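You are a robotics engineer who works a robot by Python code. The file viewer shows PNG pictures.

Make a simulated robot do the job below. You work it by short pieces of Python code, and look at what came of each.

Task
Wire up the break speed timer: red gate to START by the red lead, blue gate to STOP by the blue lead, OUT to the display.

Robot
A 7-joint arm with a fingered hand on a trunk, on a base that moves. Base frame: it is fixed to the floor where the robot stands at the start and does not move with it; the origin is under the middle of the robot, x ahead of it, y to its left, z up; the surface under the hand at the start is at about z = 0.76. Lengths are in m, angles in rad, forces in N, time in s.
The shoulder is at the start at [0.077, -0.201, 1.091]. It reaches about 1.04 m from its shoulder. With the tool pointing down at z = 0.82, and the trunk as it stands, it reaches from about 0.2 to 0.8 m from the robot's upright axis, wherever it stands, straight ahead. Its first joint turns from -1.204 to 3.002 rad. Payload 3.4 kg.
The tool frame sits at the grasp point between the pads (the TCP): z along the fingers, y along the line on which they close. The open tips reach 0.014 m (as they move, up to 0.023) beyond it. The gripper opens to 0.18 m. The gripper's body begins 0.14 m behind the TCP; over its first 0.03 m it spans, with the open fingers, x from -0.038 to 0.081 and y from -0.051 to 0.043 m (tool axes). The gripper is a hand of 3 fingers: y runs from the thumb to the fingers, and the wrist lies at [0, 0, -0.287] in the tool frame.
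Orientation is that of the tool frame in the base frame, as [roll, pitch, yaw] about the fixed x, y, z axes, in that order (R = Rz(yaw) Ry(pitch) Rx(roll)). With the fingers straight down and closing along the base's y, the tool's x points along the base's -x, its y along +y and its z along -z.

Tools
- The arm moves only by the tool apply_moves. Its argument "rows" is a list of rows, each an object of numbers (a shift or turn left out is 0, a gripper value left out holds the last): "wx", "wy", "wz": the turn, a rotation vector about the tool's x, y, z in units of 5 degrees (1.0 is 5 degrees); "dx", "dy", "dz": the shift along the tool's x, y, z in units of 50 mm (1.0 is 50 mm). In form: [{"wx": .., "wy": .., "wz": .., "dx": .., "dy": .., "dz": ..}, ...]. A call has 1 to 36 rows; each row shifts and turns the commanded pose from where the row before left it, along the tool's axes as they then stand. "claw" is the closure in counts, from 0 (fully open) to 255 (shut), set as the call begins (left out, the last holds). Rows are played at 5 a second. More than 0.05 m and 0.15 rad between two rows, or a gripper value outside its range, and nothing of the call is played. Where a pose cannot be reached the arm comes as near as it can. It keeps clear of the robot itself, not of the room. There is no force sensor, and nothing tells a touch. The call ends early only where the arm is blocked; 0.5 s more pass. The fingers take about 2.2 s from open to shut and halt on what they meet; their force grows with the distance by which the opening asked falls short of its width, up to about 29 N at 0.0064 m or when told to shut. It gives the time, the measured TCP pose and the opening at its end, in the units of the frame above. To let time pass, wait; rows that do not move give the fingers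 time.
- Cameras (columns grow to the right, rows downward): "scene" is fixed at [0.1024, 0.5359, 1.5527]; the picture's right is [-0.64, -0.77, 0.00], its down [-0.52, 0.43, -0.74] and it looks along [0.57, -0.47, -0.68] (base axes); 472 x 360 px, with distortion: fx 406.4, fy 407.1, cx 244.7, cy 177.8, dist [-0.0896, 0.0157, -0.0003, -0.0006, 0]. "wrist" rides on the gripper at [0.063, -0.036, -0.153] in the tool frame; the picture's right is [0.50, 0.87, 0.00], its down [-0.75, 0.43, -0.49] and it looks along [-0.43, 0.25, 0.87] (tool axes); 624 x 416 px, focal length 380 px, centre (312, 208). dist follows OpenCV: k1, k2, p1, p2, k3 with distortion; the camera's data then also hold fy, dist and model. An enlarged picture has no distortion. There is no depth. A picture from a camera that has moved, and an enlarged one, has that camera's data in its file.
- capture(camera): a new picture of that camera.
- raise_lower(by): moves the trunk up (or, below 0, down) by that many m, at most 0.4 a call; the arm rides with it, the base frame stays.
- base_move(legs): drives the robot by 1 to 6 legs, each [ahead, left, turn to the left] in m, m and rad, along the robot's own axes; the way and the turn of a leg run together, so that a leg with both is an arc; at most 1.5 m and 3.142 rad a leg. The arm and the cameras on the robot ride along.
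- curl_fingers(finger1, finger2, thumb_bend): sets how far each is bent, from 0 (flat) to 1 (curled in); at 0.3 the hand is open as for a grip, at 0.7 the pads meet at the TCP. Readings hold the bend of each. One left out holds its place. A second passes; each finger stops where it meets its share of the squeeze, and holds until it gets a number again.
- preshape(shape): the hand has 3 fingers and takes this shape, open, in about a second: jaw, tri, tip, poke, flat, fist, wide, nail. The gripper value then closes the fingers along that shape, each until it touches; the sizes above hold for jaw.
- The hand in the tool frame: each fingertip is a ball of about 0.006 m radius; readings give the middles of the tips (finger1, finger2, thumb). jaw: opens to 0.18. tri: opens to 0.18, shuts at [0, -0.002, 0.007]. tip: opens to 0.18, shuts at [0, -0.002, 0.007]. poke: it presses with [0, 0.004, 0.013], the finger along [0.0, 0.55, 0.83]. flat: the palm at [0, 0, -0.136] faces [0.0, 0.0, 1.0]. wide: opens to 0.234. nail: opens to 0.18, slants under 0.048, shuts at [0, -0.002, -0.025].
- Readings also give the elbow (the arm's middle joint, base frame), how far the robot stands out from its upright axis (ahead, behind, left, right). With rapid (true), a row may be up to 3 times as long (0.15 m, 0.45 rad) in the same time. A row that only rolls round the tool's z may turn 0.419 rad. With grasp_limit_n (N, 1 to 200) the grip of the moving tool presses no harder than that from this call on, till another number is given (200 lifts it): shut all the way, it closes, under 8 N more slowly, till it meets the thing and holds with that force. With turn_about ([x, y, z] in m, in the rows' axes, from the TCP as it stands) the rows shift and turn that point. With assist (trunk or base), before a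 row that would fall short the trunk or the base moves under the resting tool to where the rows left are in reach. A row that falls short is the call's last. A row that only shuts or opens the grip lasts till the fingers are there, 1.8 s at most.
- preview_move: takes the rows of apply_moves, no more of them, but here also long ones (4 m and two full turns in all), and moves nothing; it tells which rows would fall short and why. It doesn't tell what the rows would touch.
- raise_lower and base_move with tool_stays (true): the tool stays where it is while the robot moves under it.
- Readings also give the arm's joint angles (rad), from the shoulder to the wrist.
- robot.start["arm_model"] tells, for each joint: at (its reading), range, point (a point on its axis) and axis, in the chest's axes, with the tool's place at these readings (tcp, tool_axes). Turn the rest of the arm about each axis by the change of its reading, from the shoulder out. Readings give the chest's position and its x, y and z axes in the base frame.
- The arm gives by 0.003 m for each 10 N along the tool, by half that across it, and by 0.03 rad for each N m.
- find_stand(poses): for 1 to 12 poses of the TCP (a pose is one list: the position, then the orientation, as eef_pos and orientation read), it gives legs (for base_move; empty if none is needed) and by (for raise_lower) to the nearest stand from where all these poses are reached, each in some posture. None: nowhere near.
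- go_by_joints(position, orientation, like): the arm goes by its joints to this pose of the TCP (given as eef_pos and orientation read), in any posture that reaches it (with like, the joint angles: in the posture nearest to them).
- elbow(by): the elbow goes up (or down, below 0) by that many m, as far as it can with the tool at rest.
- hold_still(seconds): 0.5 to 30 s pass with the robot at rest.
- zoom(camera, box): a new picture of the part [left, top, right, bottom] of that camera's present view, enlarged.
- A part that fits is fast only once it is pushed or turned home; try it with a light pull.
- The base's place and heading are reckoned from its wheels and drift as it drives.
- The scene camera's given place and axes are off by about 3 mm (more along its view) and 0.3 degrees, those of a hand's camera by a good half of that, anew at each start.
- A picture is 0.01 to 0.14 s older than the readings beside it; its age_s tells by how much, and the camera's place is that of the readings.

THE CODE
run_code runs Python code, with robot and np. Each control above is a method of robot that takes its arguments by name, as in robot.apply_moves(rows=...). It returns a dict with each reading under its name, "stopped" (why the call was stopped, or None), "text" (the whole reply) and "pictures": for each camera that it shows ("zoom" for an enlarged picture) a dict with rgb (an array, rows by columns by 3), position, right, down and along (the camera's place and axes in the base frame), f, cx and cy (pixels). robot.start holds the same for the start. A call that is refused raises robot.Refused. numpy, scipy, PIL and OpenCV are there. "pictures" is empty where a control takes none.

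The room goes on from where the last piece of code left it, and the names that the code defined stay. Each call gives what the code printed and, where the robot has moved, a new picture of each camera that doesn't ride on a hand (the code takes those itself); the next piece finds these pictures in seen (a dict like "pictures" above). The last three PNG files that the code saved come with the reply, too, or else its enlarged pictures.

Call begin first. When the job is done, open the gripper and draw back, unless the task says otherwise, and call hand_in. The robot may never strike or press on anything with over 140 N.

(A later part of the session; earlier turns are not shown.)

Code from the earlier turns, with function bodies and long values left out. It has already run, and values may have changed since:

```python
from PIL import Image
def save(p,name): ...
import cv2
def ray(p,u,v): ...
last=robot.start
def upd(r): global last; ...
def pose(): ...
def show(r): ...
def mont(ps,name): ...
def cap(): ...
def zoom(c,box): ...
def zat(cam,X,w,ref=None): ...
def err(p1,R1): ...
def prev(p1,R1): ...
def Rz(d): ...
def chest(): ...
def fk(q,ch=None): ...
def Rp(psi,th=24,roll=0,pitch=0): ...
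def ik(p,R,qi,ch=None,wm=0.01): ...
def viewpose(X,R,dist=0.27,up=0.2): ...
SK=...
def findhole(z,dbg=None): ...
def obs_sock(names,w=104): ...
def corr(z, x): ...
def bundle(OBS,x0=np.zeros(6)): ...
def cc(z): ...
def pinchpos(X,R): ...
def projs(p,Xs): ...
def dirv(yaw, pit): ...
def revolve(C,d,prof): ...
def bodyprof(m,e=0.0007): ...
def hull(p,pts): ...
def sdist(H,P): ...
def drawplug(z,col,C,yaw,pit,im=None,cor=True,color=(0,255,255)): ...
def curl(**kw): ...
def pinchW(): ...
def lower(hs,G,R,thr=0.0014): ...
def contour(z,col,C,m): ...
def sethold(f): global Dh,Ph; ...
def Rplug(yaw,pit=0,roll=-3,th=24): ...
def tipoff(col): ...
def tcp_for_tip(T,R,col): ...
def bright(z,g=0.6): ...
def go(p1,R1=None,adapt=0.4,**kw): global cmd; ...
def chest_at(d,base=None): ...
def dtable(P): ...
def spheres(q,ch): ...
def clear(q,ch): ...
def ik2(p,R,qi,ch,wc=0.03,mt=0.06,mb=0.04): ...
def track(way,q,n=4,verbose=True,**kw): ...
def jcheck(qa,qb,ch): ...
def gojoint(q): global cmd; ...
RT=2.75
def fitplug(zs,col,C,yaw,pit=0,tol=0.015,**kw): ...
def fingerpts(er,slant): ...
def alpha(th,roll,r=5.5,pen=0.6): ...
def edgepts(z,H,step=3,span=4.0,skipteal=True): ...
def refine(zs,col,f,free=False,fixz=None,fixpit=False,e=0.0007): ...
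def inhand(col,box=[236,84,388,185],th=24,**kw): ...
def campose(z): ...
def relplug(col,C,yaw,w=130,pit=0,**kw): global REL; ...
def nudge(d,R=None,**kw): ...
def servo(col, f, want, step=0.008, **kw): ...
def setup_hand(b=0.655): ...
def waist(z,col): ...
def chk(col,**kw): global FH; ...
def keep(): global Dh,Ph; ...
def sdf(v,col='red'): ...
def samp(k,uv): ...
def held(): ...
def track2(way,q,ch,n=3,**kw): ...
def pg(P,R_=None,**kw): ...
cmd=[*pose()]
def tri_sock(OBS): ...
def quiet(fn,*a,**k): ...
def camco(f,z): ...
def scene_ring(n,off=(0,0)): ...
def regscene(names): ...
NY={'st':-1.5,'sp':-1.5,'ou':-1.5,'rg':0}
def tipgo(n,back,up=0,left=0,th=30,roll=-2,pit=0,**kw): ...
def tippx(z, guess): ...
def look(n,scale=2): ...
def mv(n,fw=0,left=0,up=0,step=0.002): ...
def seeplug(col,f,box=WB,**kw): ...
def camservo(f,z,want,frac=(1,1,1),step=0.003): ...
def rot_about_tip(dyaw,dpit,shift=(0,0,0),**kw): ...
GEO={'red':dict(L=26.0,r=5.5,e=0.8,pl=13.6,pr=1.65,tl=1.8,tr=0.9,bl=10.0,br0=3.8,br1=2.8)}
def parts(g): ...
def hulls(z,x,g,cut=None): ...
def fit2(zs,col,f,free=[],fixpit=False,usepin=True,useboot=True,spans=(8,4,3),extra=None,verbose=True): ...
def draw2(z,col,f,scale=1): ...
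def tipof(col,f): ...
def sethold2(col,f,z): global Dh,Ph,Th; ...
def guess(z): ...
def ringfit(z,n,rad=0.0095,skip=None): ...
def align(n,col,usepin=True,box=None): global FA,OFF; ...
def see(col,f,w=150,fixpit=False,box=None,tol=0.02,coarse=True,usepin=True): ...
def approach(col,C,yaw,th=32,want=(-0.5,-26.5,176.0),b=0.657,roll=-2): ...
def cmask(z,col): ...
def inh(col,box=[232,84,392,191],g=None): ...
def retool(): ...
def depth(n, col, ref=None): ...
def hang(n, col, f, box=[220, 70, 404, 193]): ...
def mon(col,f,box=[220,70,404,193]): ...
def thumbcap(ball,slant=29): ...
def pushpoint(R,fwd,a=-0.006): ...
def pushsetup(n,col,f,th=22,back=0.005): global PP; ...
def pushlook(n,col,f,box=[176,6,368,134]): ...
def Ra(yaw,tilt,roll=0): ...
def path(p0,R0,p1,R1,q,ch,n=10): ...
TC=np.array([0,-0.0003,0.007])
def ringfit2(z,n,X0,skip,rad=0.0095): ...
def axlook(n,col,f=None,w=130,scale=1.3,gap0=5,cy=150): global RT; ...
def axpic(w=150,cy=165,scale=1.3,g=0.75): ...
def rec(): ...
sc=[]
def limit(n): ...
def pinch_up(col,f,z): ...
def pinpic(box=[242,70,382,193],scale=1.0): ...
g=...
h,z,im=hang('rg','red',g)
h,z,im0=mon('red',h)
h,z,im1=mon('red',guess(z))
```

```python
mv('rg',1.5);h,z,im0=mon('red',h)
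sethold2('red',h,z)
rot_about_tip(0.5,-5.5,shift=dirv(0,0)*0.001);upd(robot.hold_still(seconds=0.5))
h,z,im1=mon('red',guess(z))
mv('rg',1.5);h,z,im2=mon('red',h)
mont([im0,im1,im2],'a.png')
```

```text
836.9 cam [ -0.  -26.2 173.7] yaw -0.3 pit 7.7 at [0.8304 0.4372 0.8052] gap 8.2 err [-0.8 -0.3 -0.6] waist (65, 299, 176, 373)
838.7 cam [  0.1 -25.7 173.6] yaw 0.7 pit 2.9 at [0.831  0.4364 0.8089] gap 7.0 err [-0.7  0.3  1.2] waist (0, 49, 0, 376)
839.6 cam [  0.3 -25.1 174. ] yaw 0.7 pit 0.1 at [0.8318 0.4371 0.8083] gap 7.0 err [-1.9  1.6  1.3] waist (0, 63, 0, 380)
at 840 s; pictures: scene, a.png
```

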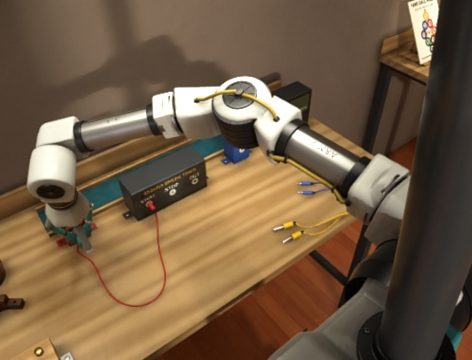

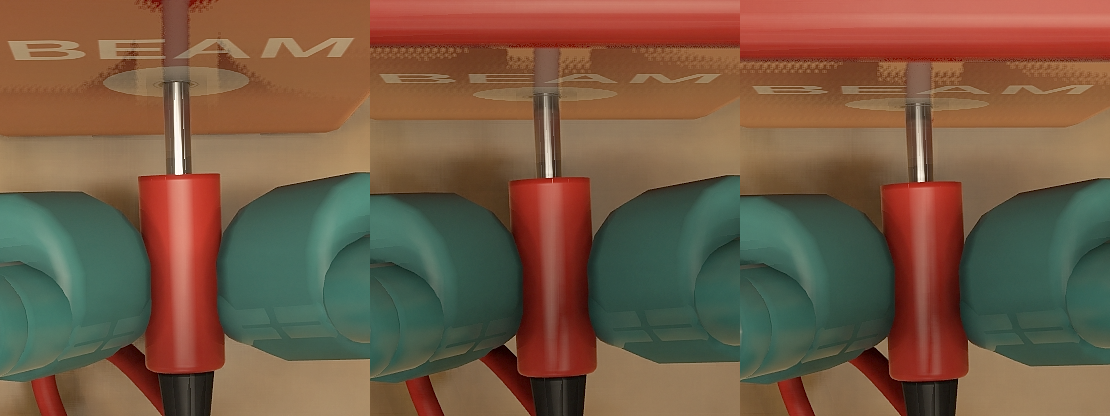

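```python
limit(10);quiet(curl,finger1=0.69,thumb_bend=0.69);ims=[]
h,z,im=mon('red',h);ims.append(im)
for s in (1.5,1.5,1.5):
    if abs(camco(h,z)[2]-174)>3.5: print('stop');break
    mv('rg',s);h,z,im=mon('red',h);ims.append(im)
mont(ims,'a.png')
```

```text
841.8 cam [ -0.6 -24.5 176.6] yaw -0.1 pit 2.0 at [0.8307 0.4368 0.8068] gap 7.4 err [ 1.  -0.5  1.1] waist (0, 70, 0, 388)
843.2 cam [  0.9 -23.8 177.7] yaw 2.1 pit 3.5 at [0.8324 0.4355 0.804 ] gap 6.8 err [-1.3 -1.3  0.3] waist (0, 85, 0, 393)
stop
at 843 s; pictures: scene, a.png
```

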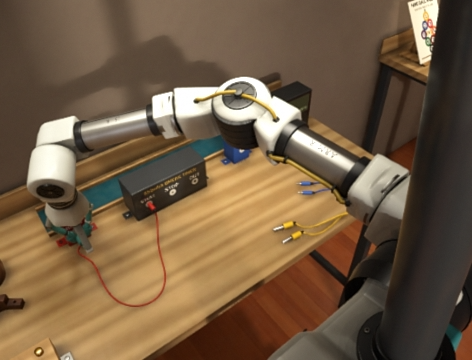

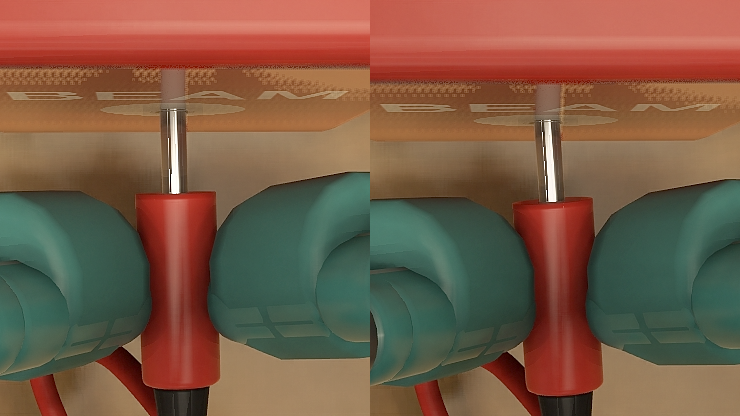

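```python
ims=[]
for s in ((0,0.7,2.5),(1.2,0,0.3),(1.2,0,0.3)):
    mv('rg',*s);h,z,im=mon('red',h);ims.append(im)
    if camco(h,z)[2]>180: print('stop');break
mont(ims,'a.png')
```

```text
844.3 cam [  1.1 -23.3 178.2] yaw 1.4 pit 1.1 at [0.833  0.4362 0.8071] gap 6.8 err [1.1 0.2 0.9] waist (0, 91, 0, 396)
845.4 cam [  1.2 -22.9 178.1] yaw 1.5 pit 0.6 at [0.8328 0.436  0.8077] gap 5.3 err [ 0.8 -0.1  0.3] waist (0, 99, 0, 398)
846.4 cam [  1.3 -22.7 178.1] yaw 1.3 pit 0.6 at [0.8314 0.4359 0.8071] gap 5.3 err [-0.5  0.8  0.2] waist (0, 107, 0, 400)
at 846 s; pictures: scene, a.png
```

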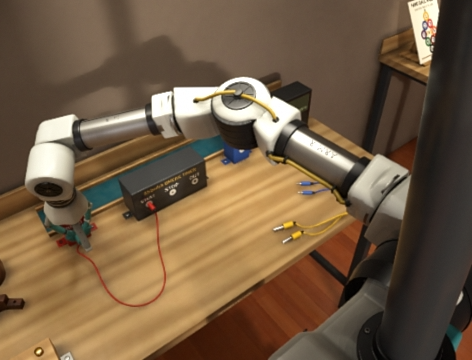

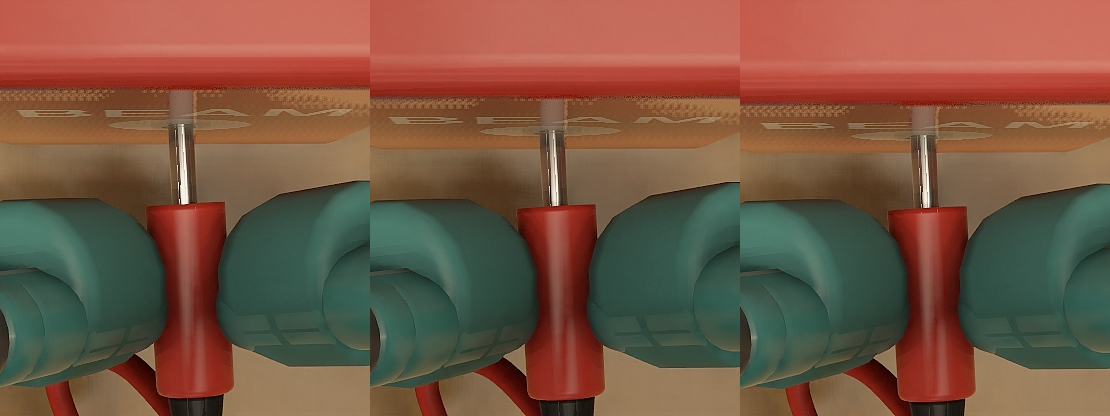

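```python
ims=[]
for s in ((1.2,0.3,0.2),(1.2,0,0.2),(1.2,0,0.2)):
    mv('rg',*s);h,z,im=mon('red',h);ims.append(im)
    if camco(h,z)[2]>179.8: print('stop');break
mont(ims,'a.png')
```

```text
847.5 cam [  1.4 -22.6 178. ] yaw 2.3 pit 0.9 at [0.8348 0.4363 0.808 ] gap 5.3 err [-1.1  0.   0.9] waist (0, 123, 0, 401)
848.4 cam [  1.4 -22.7 178.1] yaw 1.4 pit 0.3 at [0.8355 0.4366 0.808 ] gap 5.3 err [-0.6 -0.3  0.2] waist (0, 130, 0, 400)
849.6 cam [  1.4 -22.2 178.2] yaw 1.0 pit 0.0 at [0.8355 0.4361 0.8085] gap 5.3 err [-1.1 -0.8 -0. ] waist (0, 140, 0, 404)
at 850 s; pictures: scene, a.png
```

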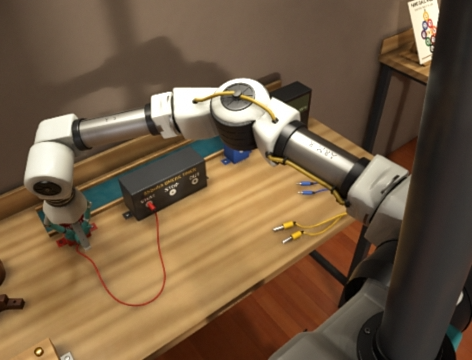

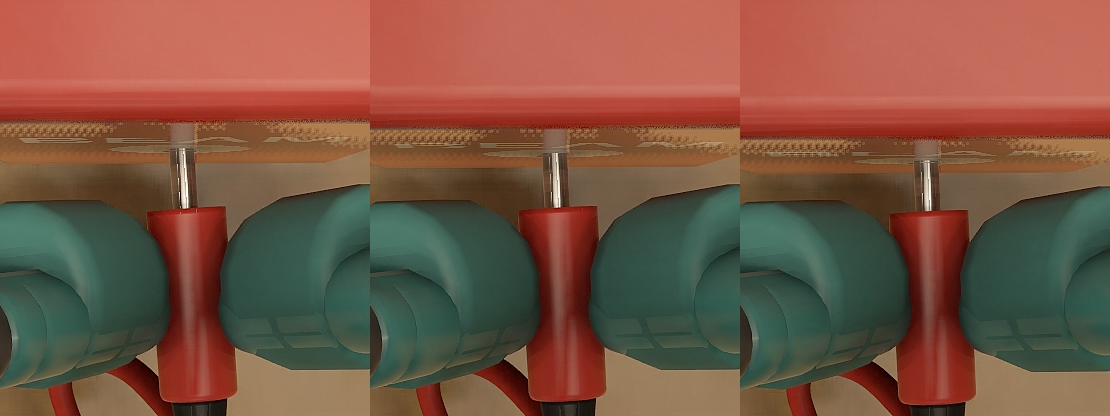

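```python
mv('rg',-1)
quiet(curl,finger1=0.672,thumb_bend=0.672);quiet(curl,finger1=0.645,thumb_bend=0.645);upd(robot.hold_still(seconds=0.5))
h,z,im=mon('red',h)
mv('rg',-4,0,20,step=0.006);mv('rg',-40,0,50,step=0.02)
def to_axial(n,back=0.09,roll=0):
    P=SK[n]-dirv(NY[n],0)*back;P[2]=0.92
    go(P,cmd[1],step=0.02,quiet=True)
    t=prev(P,Ra(NY[n],18,roll));print(t.split('\n')[0])
    assert 'every row is in reach' in t
    go(P,Ra(NY[n],18,roll),step=0.02,astep=0.08)
    upd(robot.preshape(shape='tri'));upd(robot.apply_moves(rows=[{}]*3,claw=205,grasp_limit_n=12));upd(robot.hold_still(seconds=0.7));show(last)
    print(prev(SK[n]-dirv(NY[n],0)*0.02,Ra(NY[n],11,roll)))
to_axial('rg')
mont([im,zat('scene',SK['rg']-[0.03,0,0.01],70)],'a.png');save(cap(),'b.png')
```

```text
852.9 cam [  1.  -22.4 180.7] yaw -0.4 pit 1.3 at [0.8351 0.4368 0.806 ] gap 21.3 err [ 0.2 -0.6  0.1] waist (0, 143, 0, 405)
every row is in reach
at [0.7641 0.4386 0.9208] err mm [-1.2  1.4  0.8] deg [0.11 0.06 0.39] w 0.0191
{'time_s': 866.2, 'eef_pos': [0.7641, 0.4386, 0.9206], 'orientation': [-1.885, 0.002, -1.564], 'width': 0.0337, 'bend': [0.62, 0.62, 0.63], 'fingertips': [[0.02, 0.0126, 0.0078], [-0.0205, 0.0123, 0.0071], [0.0002, -0.0238, 0.007]], 'joint angles': [2.047, -0.045, -1.969, 1.873, -2.559, 1.613, 2.087]}
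every row is in reach
fingertips at the last pose, as now bent (base frame): [[0.842, 0.416, 0.793], [0.841, 0.457, 0.793], [0.848, 0.436, 0.828]]
at 866 s; pictures: scene, a.png, b.png
```

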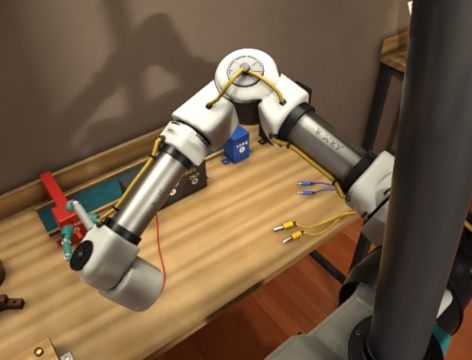

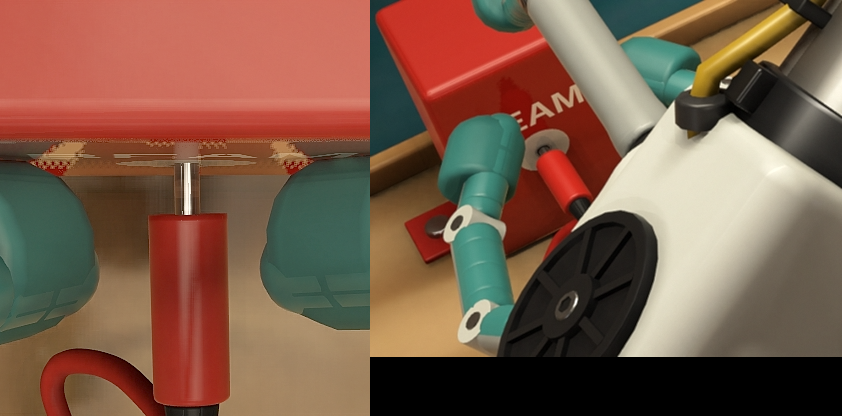

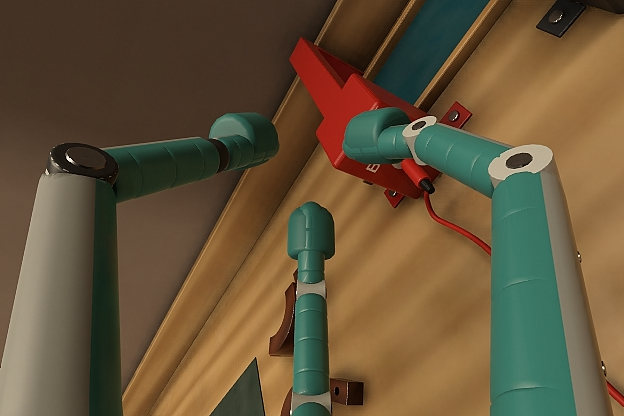

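```python
go([0.785,0.438,0.86],Ra(0,15,0),step=0.015,quiet=True)
go([0.785,0.438,0.828],Ra(0,13,0),step=0.008);upd(robot.hold_still(seconds=0.5))
c=cap();mont([bright(zat('wrist',SK['rg']-[0.03,0,0.02],220,c),0.7),zat('scene',SK['rg']-[0.05,0,0.02],90)],'a.png');save(c,'b.png')
```

```text
at [0.7856 0.4381 0.8275] err mm [ 0.6  0.1 -0.5] deg [-0.17  0.25  0.05] w 0.0337
at 870 s; pictures: scene, a.png, b.png
```

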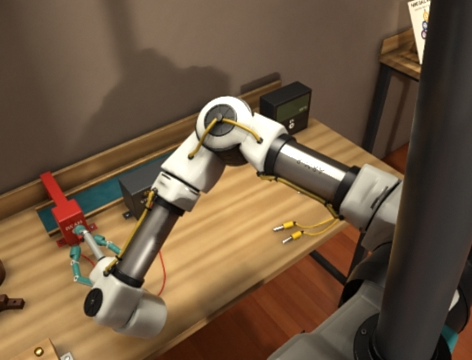

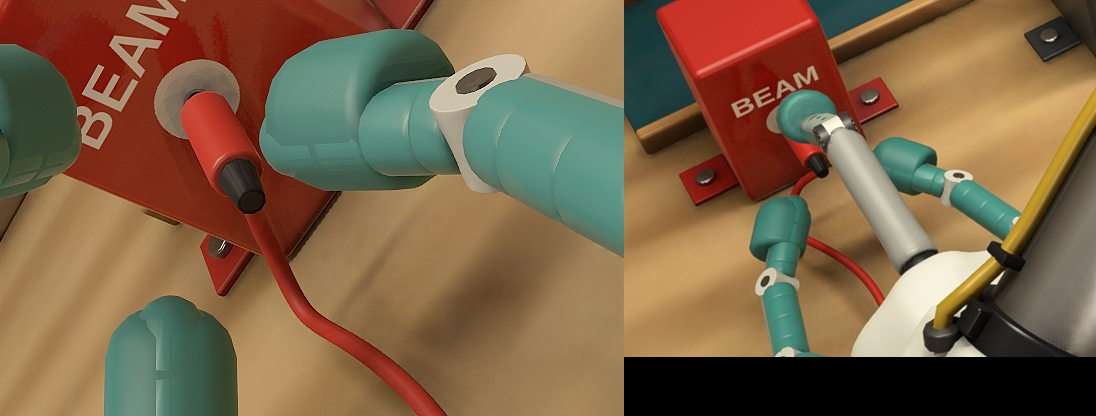

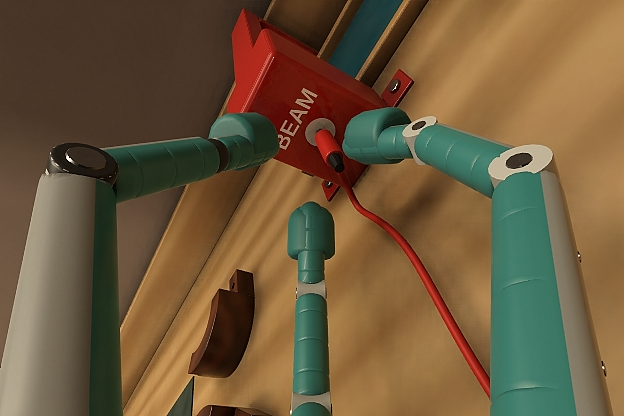

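```python
zz=zat('wrist',SK['rg']-[0.03,0,0.02],220,c);w=cc(zz)
for (u,v,left) in ((252,215,0.001),(268,250,0.008),(285,285,0.014),(302,313,0.019),(350,345,0.021)):
    o,d=ray(w,u,v)
    print([np.round((o+d*((0.437+l-o[1])/d[1])-SK['rg'])*1000) for l in (left-0.003,left,left+0.003)])
```

```text
[array([-55.,  -2.,   4.]), array([-47.,   1.,  -1.]), array([-39.,   4.,  -5.])]
[array([-50.,   5.,  -6.]), array([-43.,   8., -10.]), array([-36.,  11., -15.])]
[array([-49.,  11., -15.]), array([-42.,  14., -19.]), array([-36.,  17., -23.])]
[array([-47.,  16., -23.]), array([-41.,  19., -27.]), array([-35.,  22., -32.])]
[array([-49.,  18., -36.]), array([-43.,  21., -41.]), array([-37.,  24., -46.])]
at 870 s; pictures: 1407_zoom.png
```

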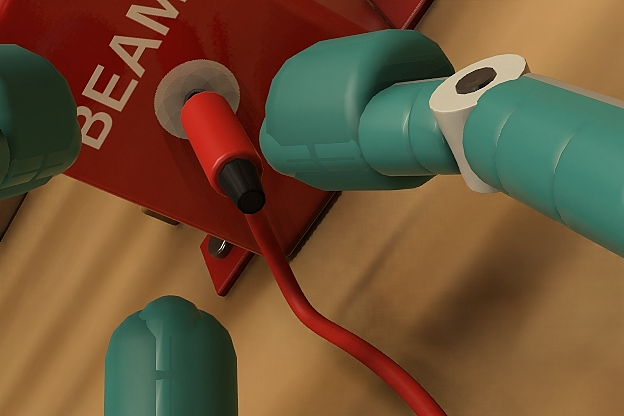

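```python
w=cc(c);pz,Rz_=campose(c)
e1=np.array([0.866,0.5,0]);n1=np.array([0.5,-0.866,0])
for (u,v,off) in ((519,160,0.009),(421,123,0.007)):
    o,d=ray(w,u,v);o=Rz_.T@(o-pz);d=Rz_.T@d;t=(off-o@n1)/(d@n1);P=o+t*d;print('radius',P@e1,'z',P[2],'depth',t,'disc dia',70*t/380)
def handlow(P,R,rk=0.066,zk=-0.068):
    out=[]
    for e in ([0.866,0.5,0],[-0.866,0.5,0],[0,-1,0]):
        out.append((P+R@(np.array(e)*rk+[0,0,zk]))[2]-0.013-0.763)
    out.append(min((P+R@np.array([x,y,-0.14]))[2] for x in (-0.038,0.04) for y in (-0.051,0.043))-0.763)
    return np.round(np.array(out)*1000)
for tilt,roll in ((11,0),(15,15),(15,-15),(18,20),(18,-20)):
    R=Ra(0,tilt,roll);print(tilt,roll,handlow(SK['rg']-[0.022,0,0]-R@TC,R),'finger2 dir',np.round(R@np.array([-0.866,0.5,0]),2))
```

```text
radius 0.06271664928991148 z -0.0751152357809951 depth 0.10180016572521663 disc dia 0.01875266210727675
radius 0.05162571693449839 z -0.02180590235661531 depth 0.1477703386463748 disc dia 0.027220851855911145
11 0 [ 13.  13. 110.  30.] finger2 dir [-0.1   0.87 -0.49]
15 15 [  5.  34. 112.  32.] finger2 dir [-0.07  0.97 -0.25]
15 -15 [ 34.   5. 112.  32.] finger2 dir [-0.18  0.71 -0.68]
18 20 [  6.  43. 113.  38.] finger2 dir [-0.05  0.98 -0.17]
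18 -20 [ 43.   6. 113.  38.] finger2 dir [-0.24  0.64 -0.73]
at 870 s; pictures: none, as the robot has not moved
```

```python
upd(robot.apply_moves(rows=[{}]*3,claw=212))
RA=Ra(0,13,6);TC=np.array([-0.0016,0.0007,0.007])   # centre of the closed tips as the camera sees it
go(SK['rg']-[0.062,0,-0.003]-RA@TC,RA,step=0.006,astep=0.04);upd(robot.hold_still(seconds=0.5))
DS=np.array([-0.001,0,0])
g,z,im0=axlook('rg','red',gap0=7,w=170,cy=160)
mont([im0,zat('scene',SK['rg']-[0.05,0,0.02],80)],'a.png')
```

```text
at [0.7881 0.4358 0.8138] err mm [1.5 0.2 1.7] deg [-0.   -0.05  0.19] w 0.0306
plug fit failed
872.2 plug-tips [39.2  0.2 -4.3] dyaw 0 pit 2 gap 4.2 ring-tips [56.5 -1.6 -4.5] lag [0.8 0.2 0.9] w 0.0306
at 872 s; pictures: scene, bad.png, a.png
```

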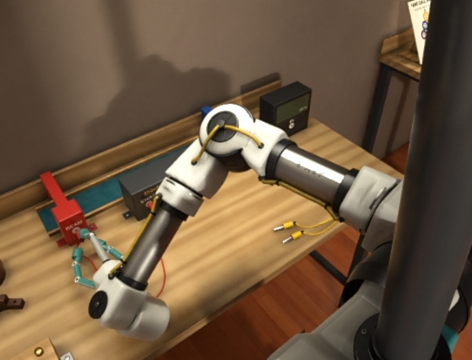

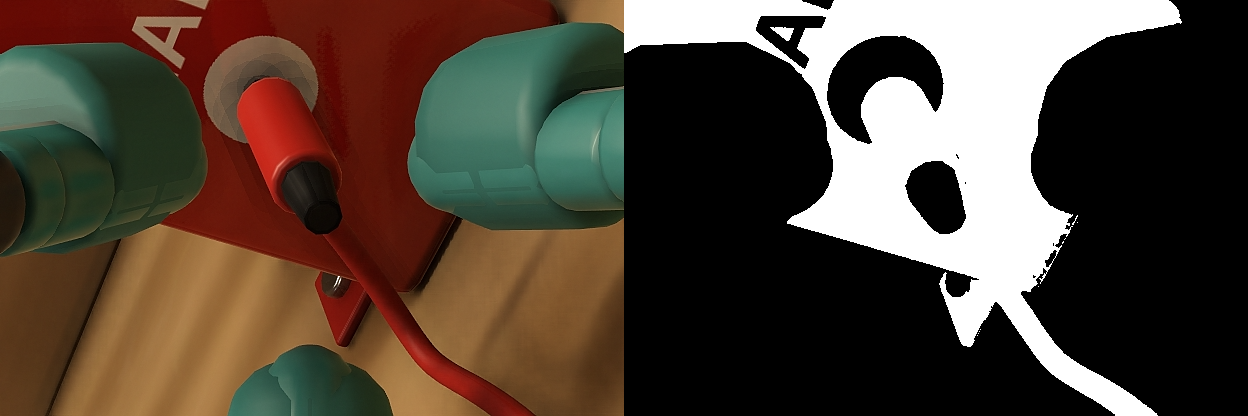

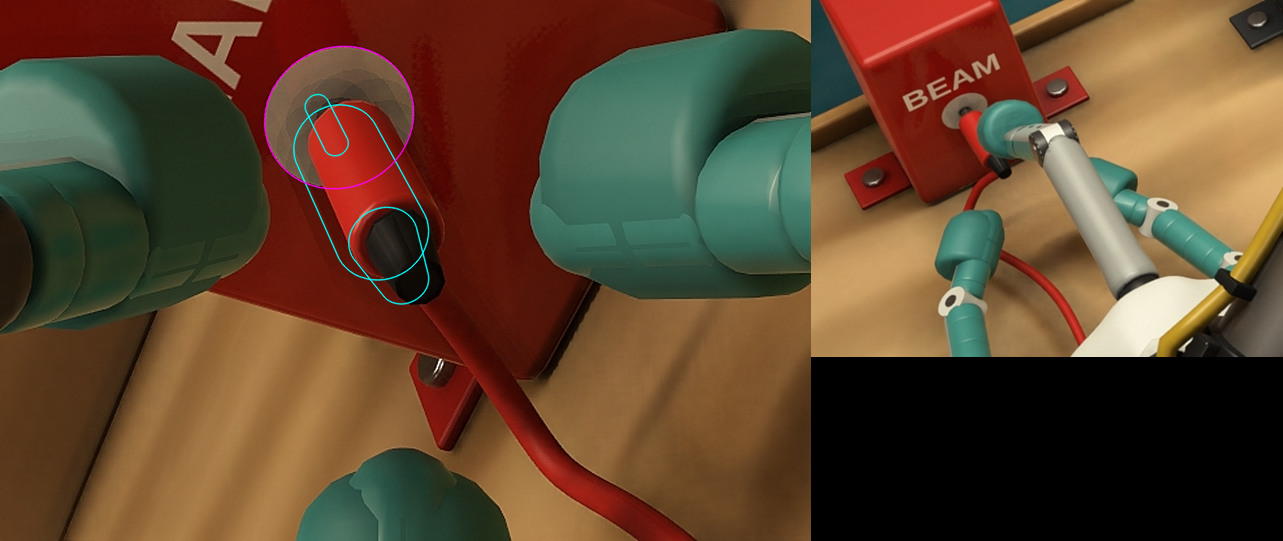

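```python
TC=np.array([0.0019,-0.0003,0.007])
def axring(n,col,gap0=5,w=170,cy=160,scale=1.3):
    global RT,XR
    z=zoom('wrist',[312-w/2,cy-w/3,312+w/2,cy+w/3]);pz,Rz_=campose(z);T=pz+Rz_@TC
    def skip(X): return hulls(cc(z),np.r_[X-dirv(NY[n],1)*(GEO[col]['L']/2+gap0)/1000,NY[n]/1000,0.001],dict(GEO[col],r=GEO[col]['r']+0.8))[0]
    X=SK[n]+DS
    for it in range(2): X,circ,rs=ringfit2(z,n,X,skip(X),rad=RAD.get(n,0.0095))
    im=cv2.resize(bright(z,0.75),None,fx=scale,fy=scale,interpolation=cv2.INTER_CUBIC)
    cv2.polylines(im,[np.round(((circ+.5)*scale-.5)*8).astype(np.int32)],True,(255,0,255),1,cv2.LINE_AA,3)
    RT=Rz(NY[n]).T@(X-T)*1000;XR=X
    print(last['time_s'],'ring-tips',np.round(RT,1),'ring',X,'res',round(rs,2),'lag',np.round(Rz(NY[n]).T@err(*cmd)[0]*1000,1),'w',last['width'])
    return im
RAD={}
im=axring('rg','red',7)
mv('rg',RT[0]-42,RT[1],RT[2],step=0.004);im0=axring('rg','red',7);s0=zat('scene',SK['rg']-[0.04,0,0.015],60)
mv('rg',RT[0]-33,RT[1],RT[2],step=0.003);im1=axring('rg','red',7);s1=zat('scene',SK['rg']-[0.04,0,0.015],60)
mont([im0,im1],'a.png');mont([s0,s1],'b.png')
```

```text
872.2 ring-tips [56.5  2.  -5.1] ring [0.8528 0.4355 0.8061] res 0.18 lag [0.8 0.2 0.9] w 0.0306
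873.9 ring-tips [43.3 -0.4  0.3] ring [0.853  0.4341 0.8067] res 0.18 lag [-2.2  1.6 -0.9] w 0.0306
875.8 ring-tips [31.8  0.8 -0.1] ring [0.8531 0.4351 0.8075] res 0.15 lag [-0.1 -0.2  0.3] w 0.0306
at 876 s; pictures: scene, a.png, b.png
```

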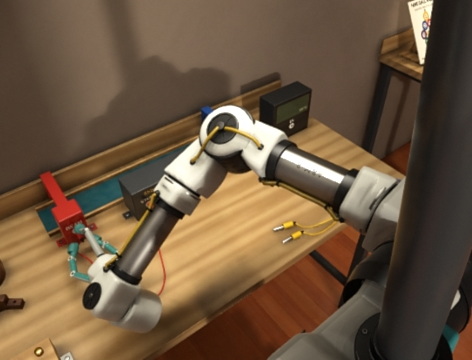

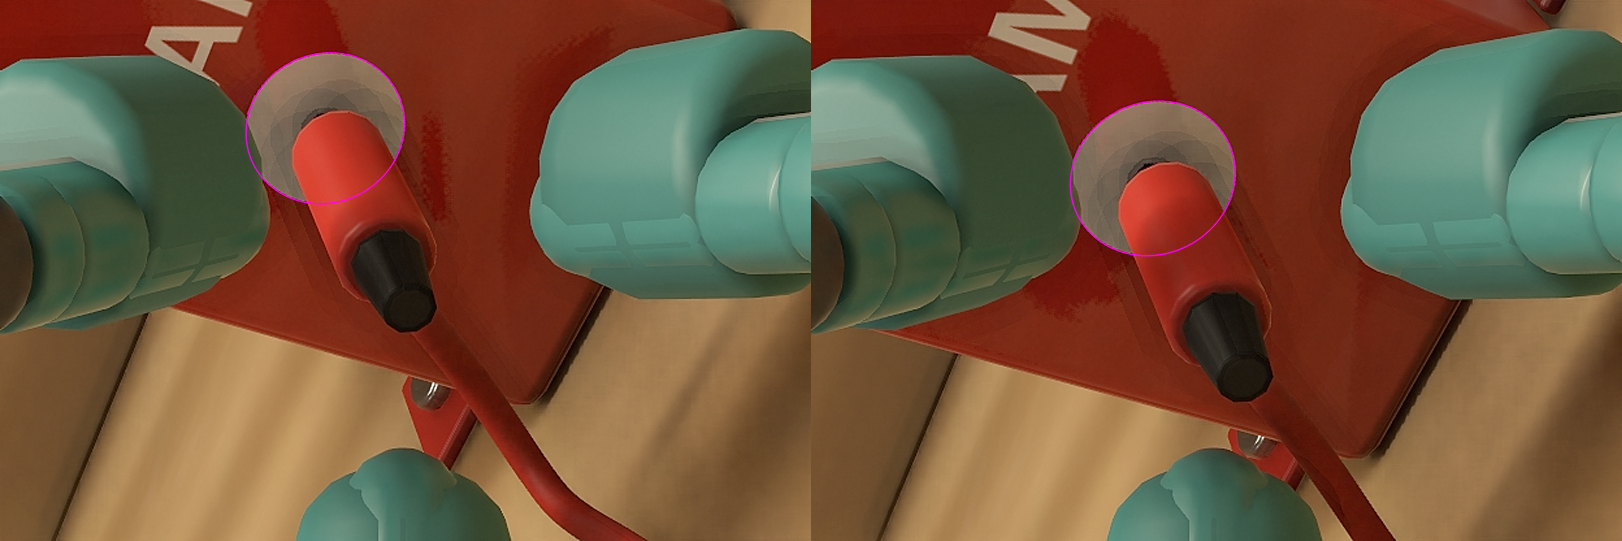

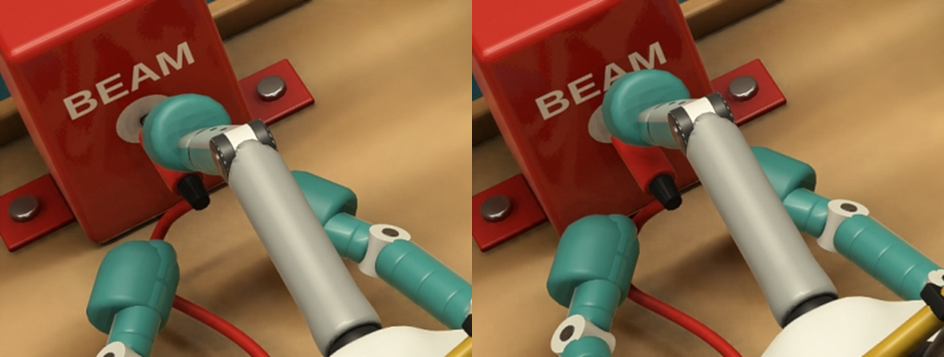

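```python
mv('rg',RT[0]-24,RT[1]*0.6,RT[2]*0.6,step=0.003);im0=axring('rg','red',7);s0=zat('scene',SK['rg']-[0.03,0,0.01],55)
upd(robot.apply_moves(rows=[{}]*3,claw=232,grasp_limit_n=8));upd(robot.hold_still(seconds=0.5));print(last['fingertips'])
im1=axring('rg','red',7);s1=zat('scene',SK['rg']-[0.03,0,0.01],55)
mont([im0,im1],'a.png');mont([s0,s1],'b.png')
```

```text
877.4 ring-tips [24.4  0.1  0.8] ring [0.8528 0.4337 0.8078] res 0.19 lag [-0.4  1.7 -1.5] w 0.0306
[[0.0129, 0.0075, 0.0072], [-0.0129, 0.008, 0.0078], [0.0005, -0.015, 0.0067]]
879.2 ring-tips [24.7  0.2  0.6] ring [0.8531 0.4339 0.8076] res 0.1 lag [-0.4  1.6 -1.4] w 0.0168
at 879 s; pictures: scene, a.png, b.png
```

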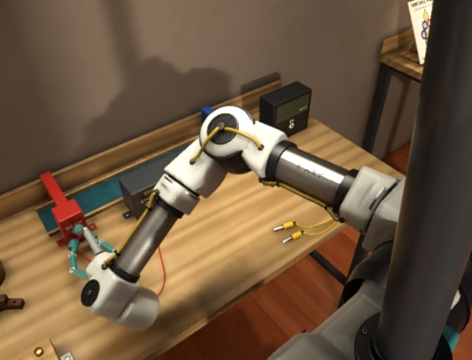

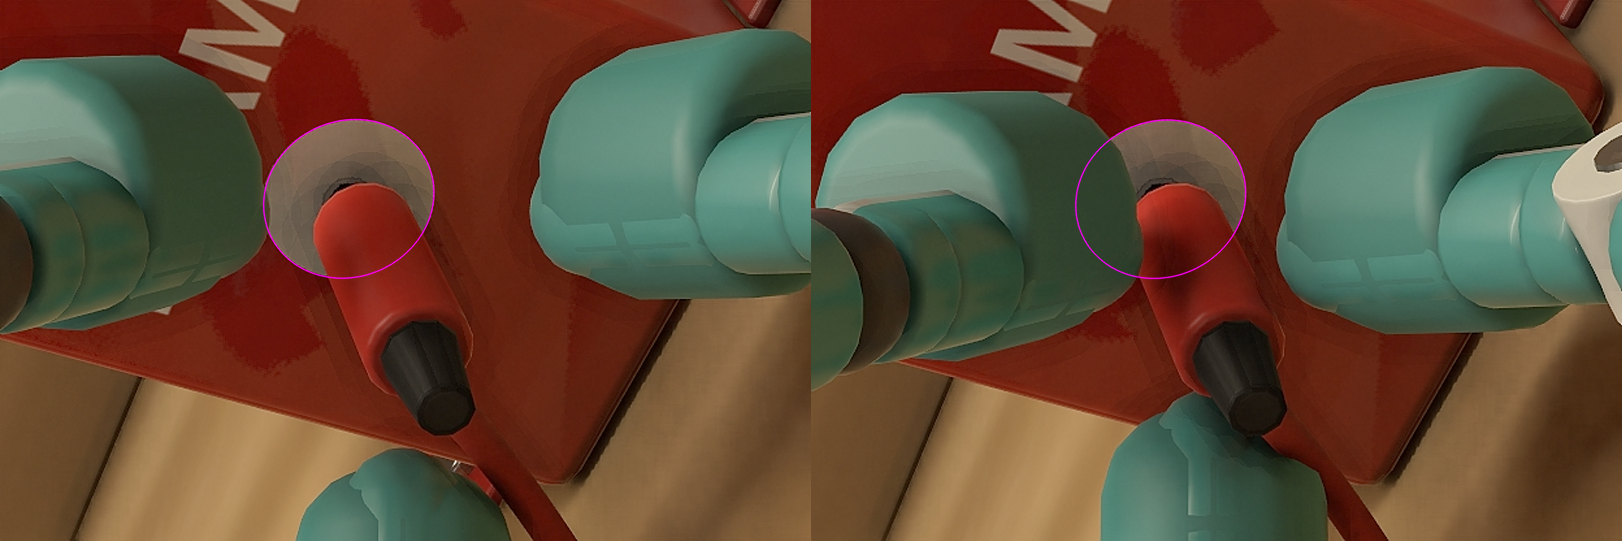

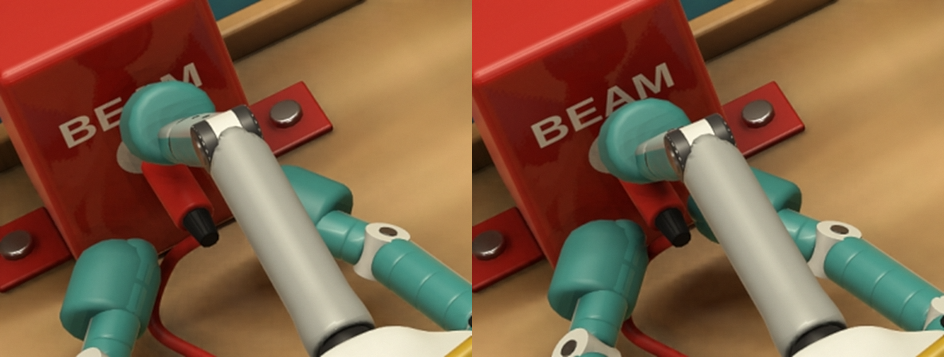

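```python
mv('rg',0,0.2,0.5)
upd(robot.apply_moves(rows=[{}]*3,claw=255,grasp_limit_n=8));upd(robot.hold_still(seconds=0.5));print(last['fingertips'],last['width'])
upd(robot.apply_moves(rows=[{}]*3,claw=255,grasp_limit_n=20));upd(robot.hold_still(seconds=0.5))
def rec(n):
    z,im=axpic(w=170,cy=150);ims.append(im[:,180:600]);sc.append(np.asarray(zat('scene',SK[n]-[0.02,0,0.003],40)['rgb'])[:,26:446].astype(np.uint8))
    print(last['time_s'],last['fingertips'],last['width'],'at',np.round(Rz(NY[n]).T@(pose()[0]+pose()[1]@TC-SK[n])*1000,1),'lag',np.round(err(*cmd)[0]*1000,1))
def recsave(): Image.fromarray(np.vstack([np.hstack(ims),np.hstack(sc)])).save('a.png')
ims=[];sc=[];rec('rg')
for s in (3,3,2.5):
    mv('rg',s);rec('rg')
recsave()
```

```text
[[0.0089, 0.0052, 0.0069], [-0.0091, 0.0043, 0.0068], [0.0, -0.0073, 0.0056]] 0.0081
883.3 [[0.0089, 0.0052, 0.0069], [-0.0078, 0.0053, 0.0072], [0.0, -0.0064, 0.0049]] 0.0081 at [-28.6  -1.1  -1.3] lag [ 0.   0.  -1.1]
884.8 [[0.0076, 0.0062, 0.0072], [-0.0078, 0.0053, 0.0072], [0.0002, -0.0055, 0.0059]] 0.008 at [-28.   -0.9  -1.3] lag [-2.4  0.2 -1.1]
886.2 [[0.0076, 0.0062, 0.0072], [-0.0079, 0.0059, 0.0069], [0.0002, -0.0055, 0.0059]] 0.0082 at [-26.5  -0.6  -1.2] lag [-3.9  0.5 -1. ]
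887.4 [[0.0076, 0.0062, 0.0072], [-0.0079, 0.0059, 0.0069], [0.0002, -0.0055, 0.0059]] 0.0081 at [-25.9  -0.6  -0.8] lag [-5.8  0.5 -0.6]
at 887 s; pictures: scene, a.png
```

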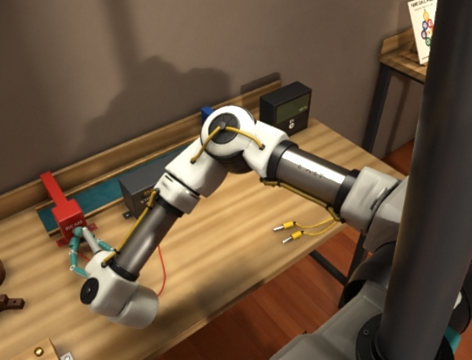

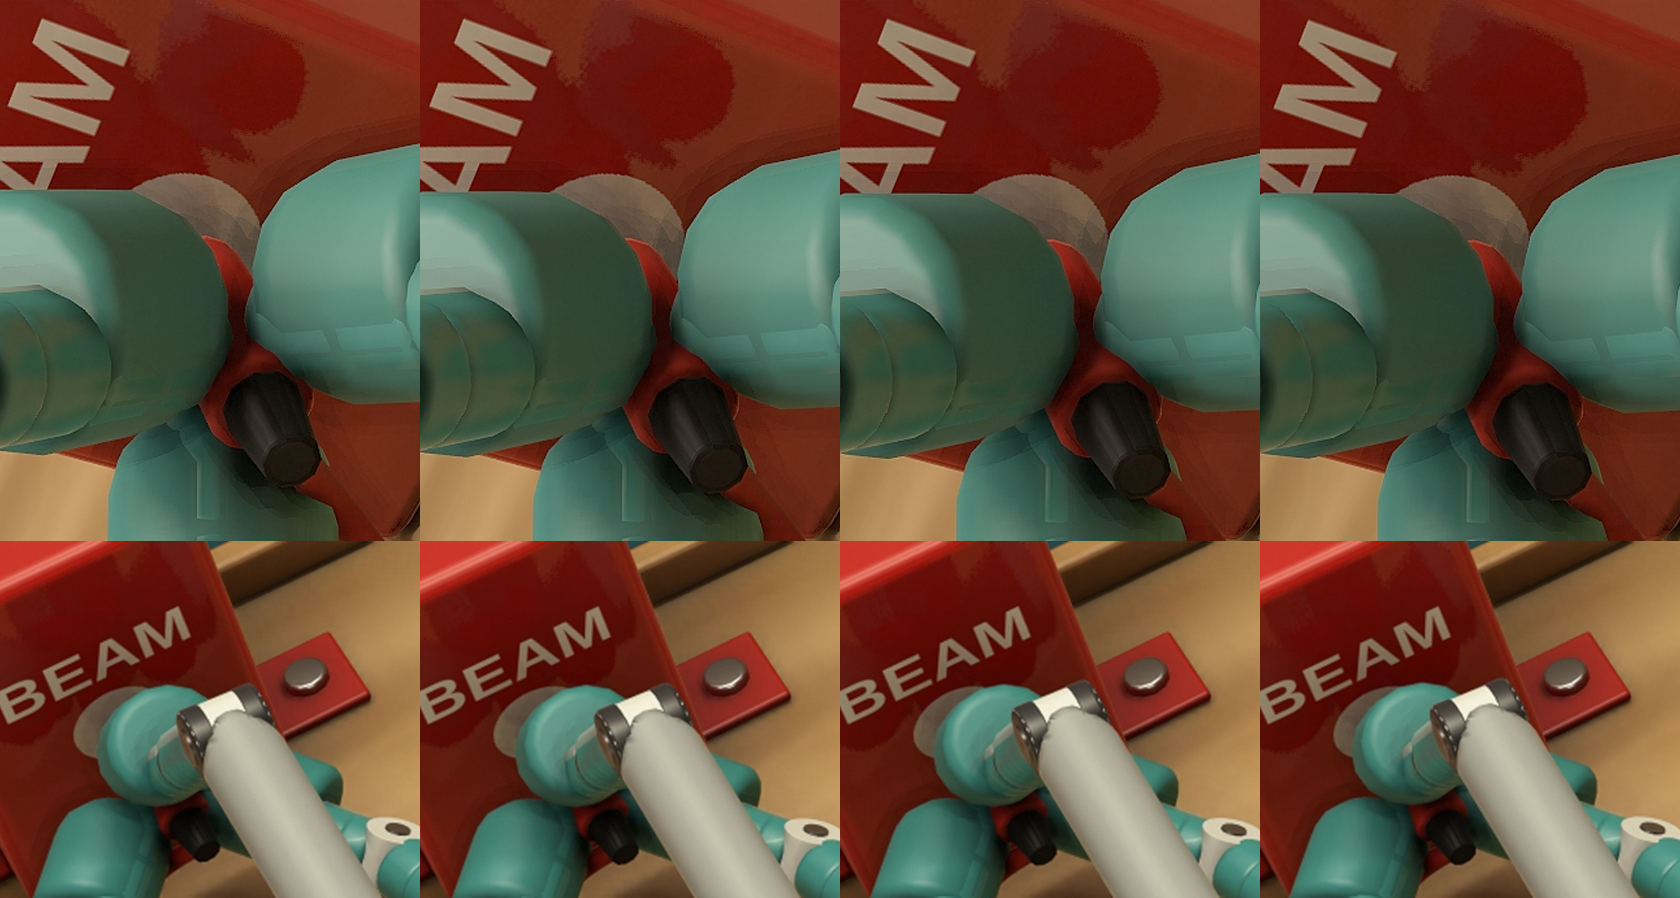

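```python
ims=[];sc=[]
for s in ((0,0.3,1.0),(0,0.3,1.0)):
    mv('rg',*s);rec('rg')
recsave()
```

```text
888.3 [[0.0076, 0.0062, 0.0072], [-0.0079, 0.0059, 0.0069], [0.0002, -0.0055, 0.0059]] 0.0078 at [-24.6  -0.2   0.2] lag [-4.5  0.6 -0.6]
889.3 [[0.0076, 0.0062, 0.0072], [-0.0079, 0.0059, 0.0069], [0.0002, -0.0055, 0.0059]] 0.0077 at [-24.4  -0.3   0.7] lag [-4.3  0.2 -1.1]
at 889 s; pictures: scene, a.png
```

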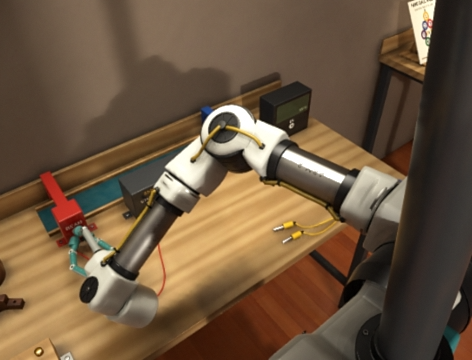

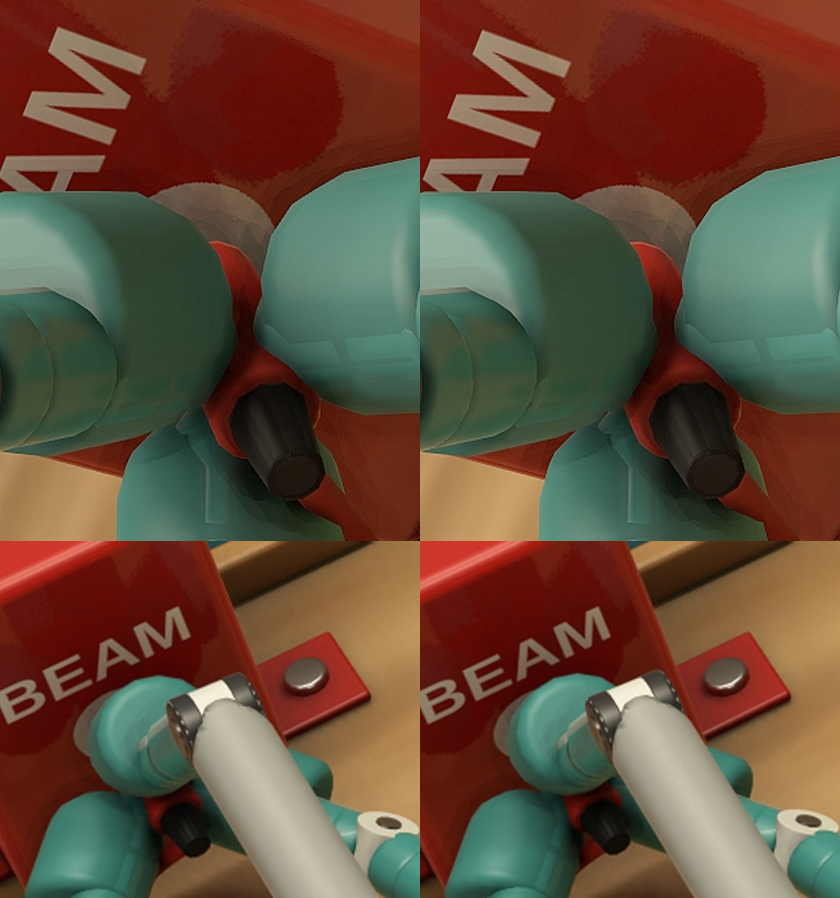

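```python
ims=[];sc=[]
for s in ((2,0,0),(2,0,0),(2,0,0)):
    mv('rg',*s);rec('rg')
    if err(*cmd)[0][0]<-0.0075: break
recsave()
```

```text
890.5 [[0.0076, 0.0062, 0.0072], [-0.0079, 0.0059, 0.0069], [0.0004, -0.0053, 0.0061]] 0.0067 at [-24.5  -0.4   0.3] lag [-6.4  0.1 -1.5]
891.6 [[0.0076, 0.0062, 0.0072], [-0.0079, 0.0059, 0.0069], [0.0004, -0.0053, 0.0061]] 0.007 at [-22.2   0.8   1.1] lag [-6.1  1.3 -0.7]
892.6 [[0.008, 0.0062, 0.0052], [-0.0079, 0.0059, 0.0069], [0.0004, -0.0057, 0.0063]] 0.007 at [-19.3  -0.4   1.6] lag [-5.2  0.1 -0.2]
at 893 s; pictures: scene, a.png
```

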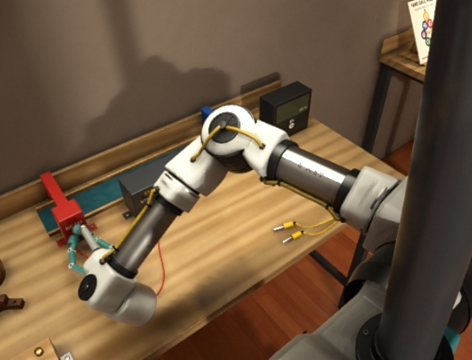

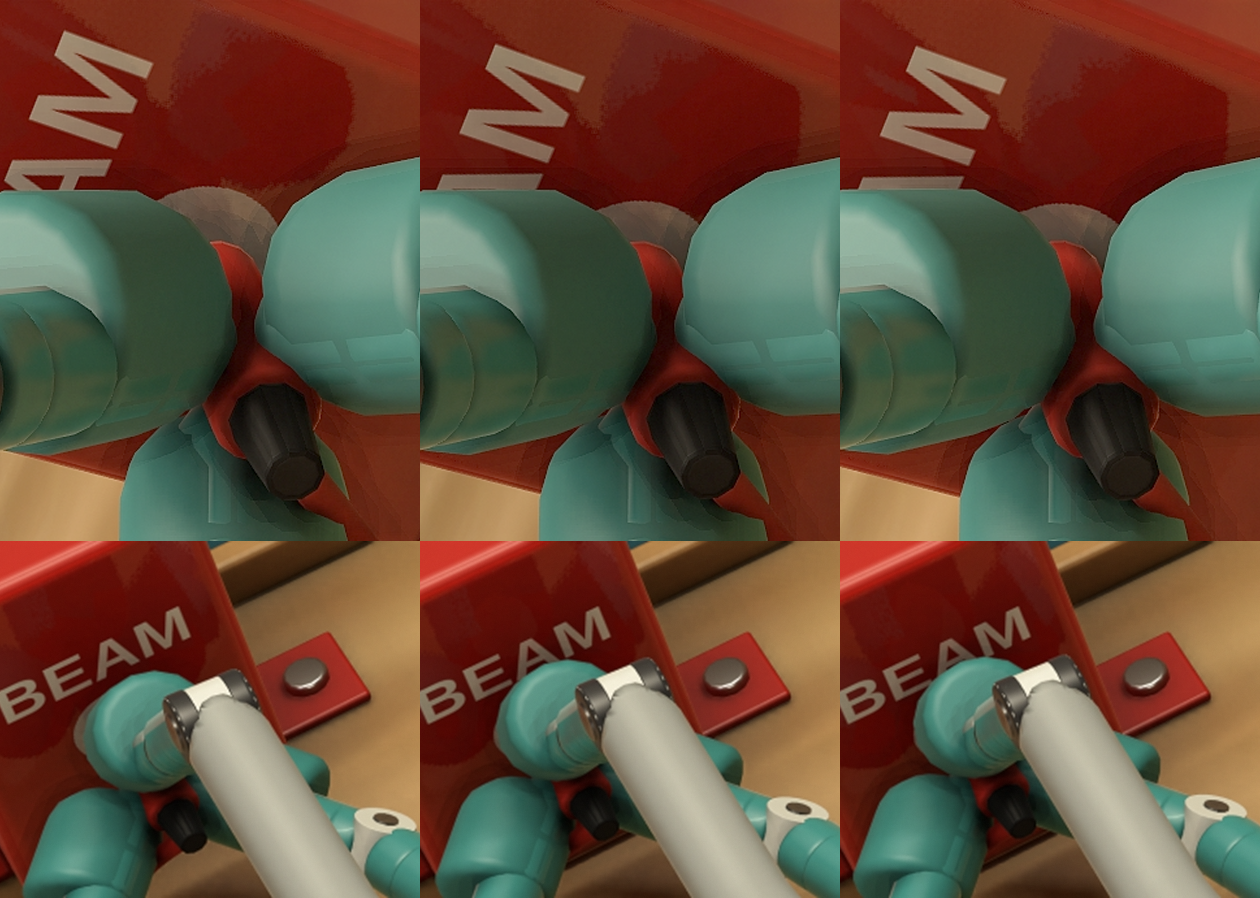

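```python
ims=[];sc=[]
mv('rg',2);rec('rg')
mv('rg',-7.5,step=0.003);rec('rg')
mv('rg',-2.5);rec('rg')
mv('rg',7.5,step=0.003);rec('rg')
recsave()
```

```text
893.6 [[0.008, 0.0062, 0.0052], [-0.0079, 0.0059, 0.0069], [0.0004, -0.0057, 0.0063]] 0.0073 at [-19.   -0.4   1.5] lag [-6.9  0.1 -0.2]
894.9 [[0.008, 0.0062, 0.0052], [-0.0079, 0.0059, 0.0069], [0.0004, -0.0057, 0.0063]] 0.0071 at [-20.1  -0.5   1.2] lag [-0.5  0.  -0.6]
896.3 [[0.0091, 0.0042, 0.0059], [-0.0095, 0.0027, 0.0067], [0.0002, -0.0057, 0.0054]] 0.0073 at [-21.   -1.5   0.8] lag [ 1.1 -1.  -1. ]
898.0 [[0.0092, 0.0037, 0.0069], [-0.0084, 0.0042, 0.0067], [-0.0008, -0.0046, 0.0052]] 0.008 at [-19.8  -0.9   1.2] lag [-5.2 -0.4 -0.6]
at 898 s; pictures: scene, a.png
```

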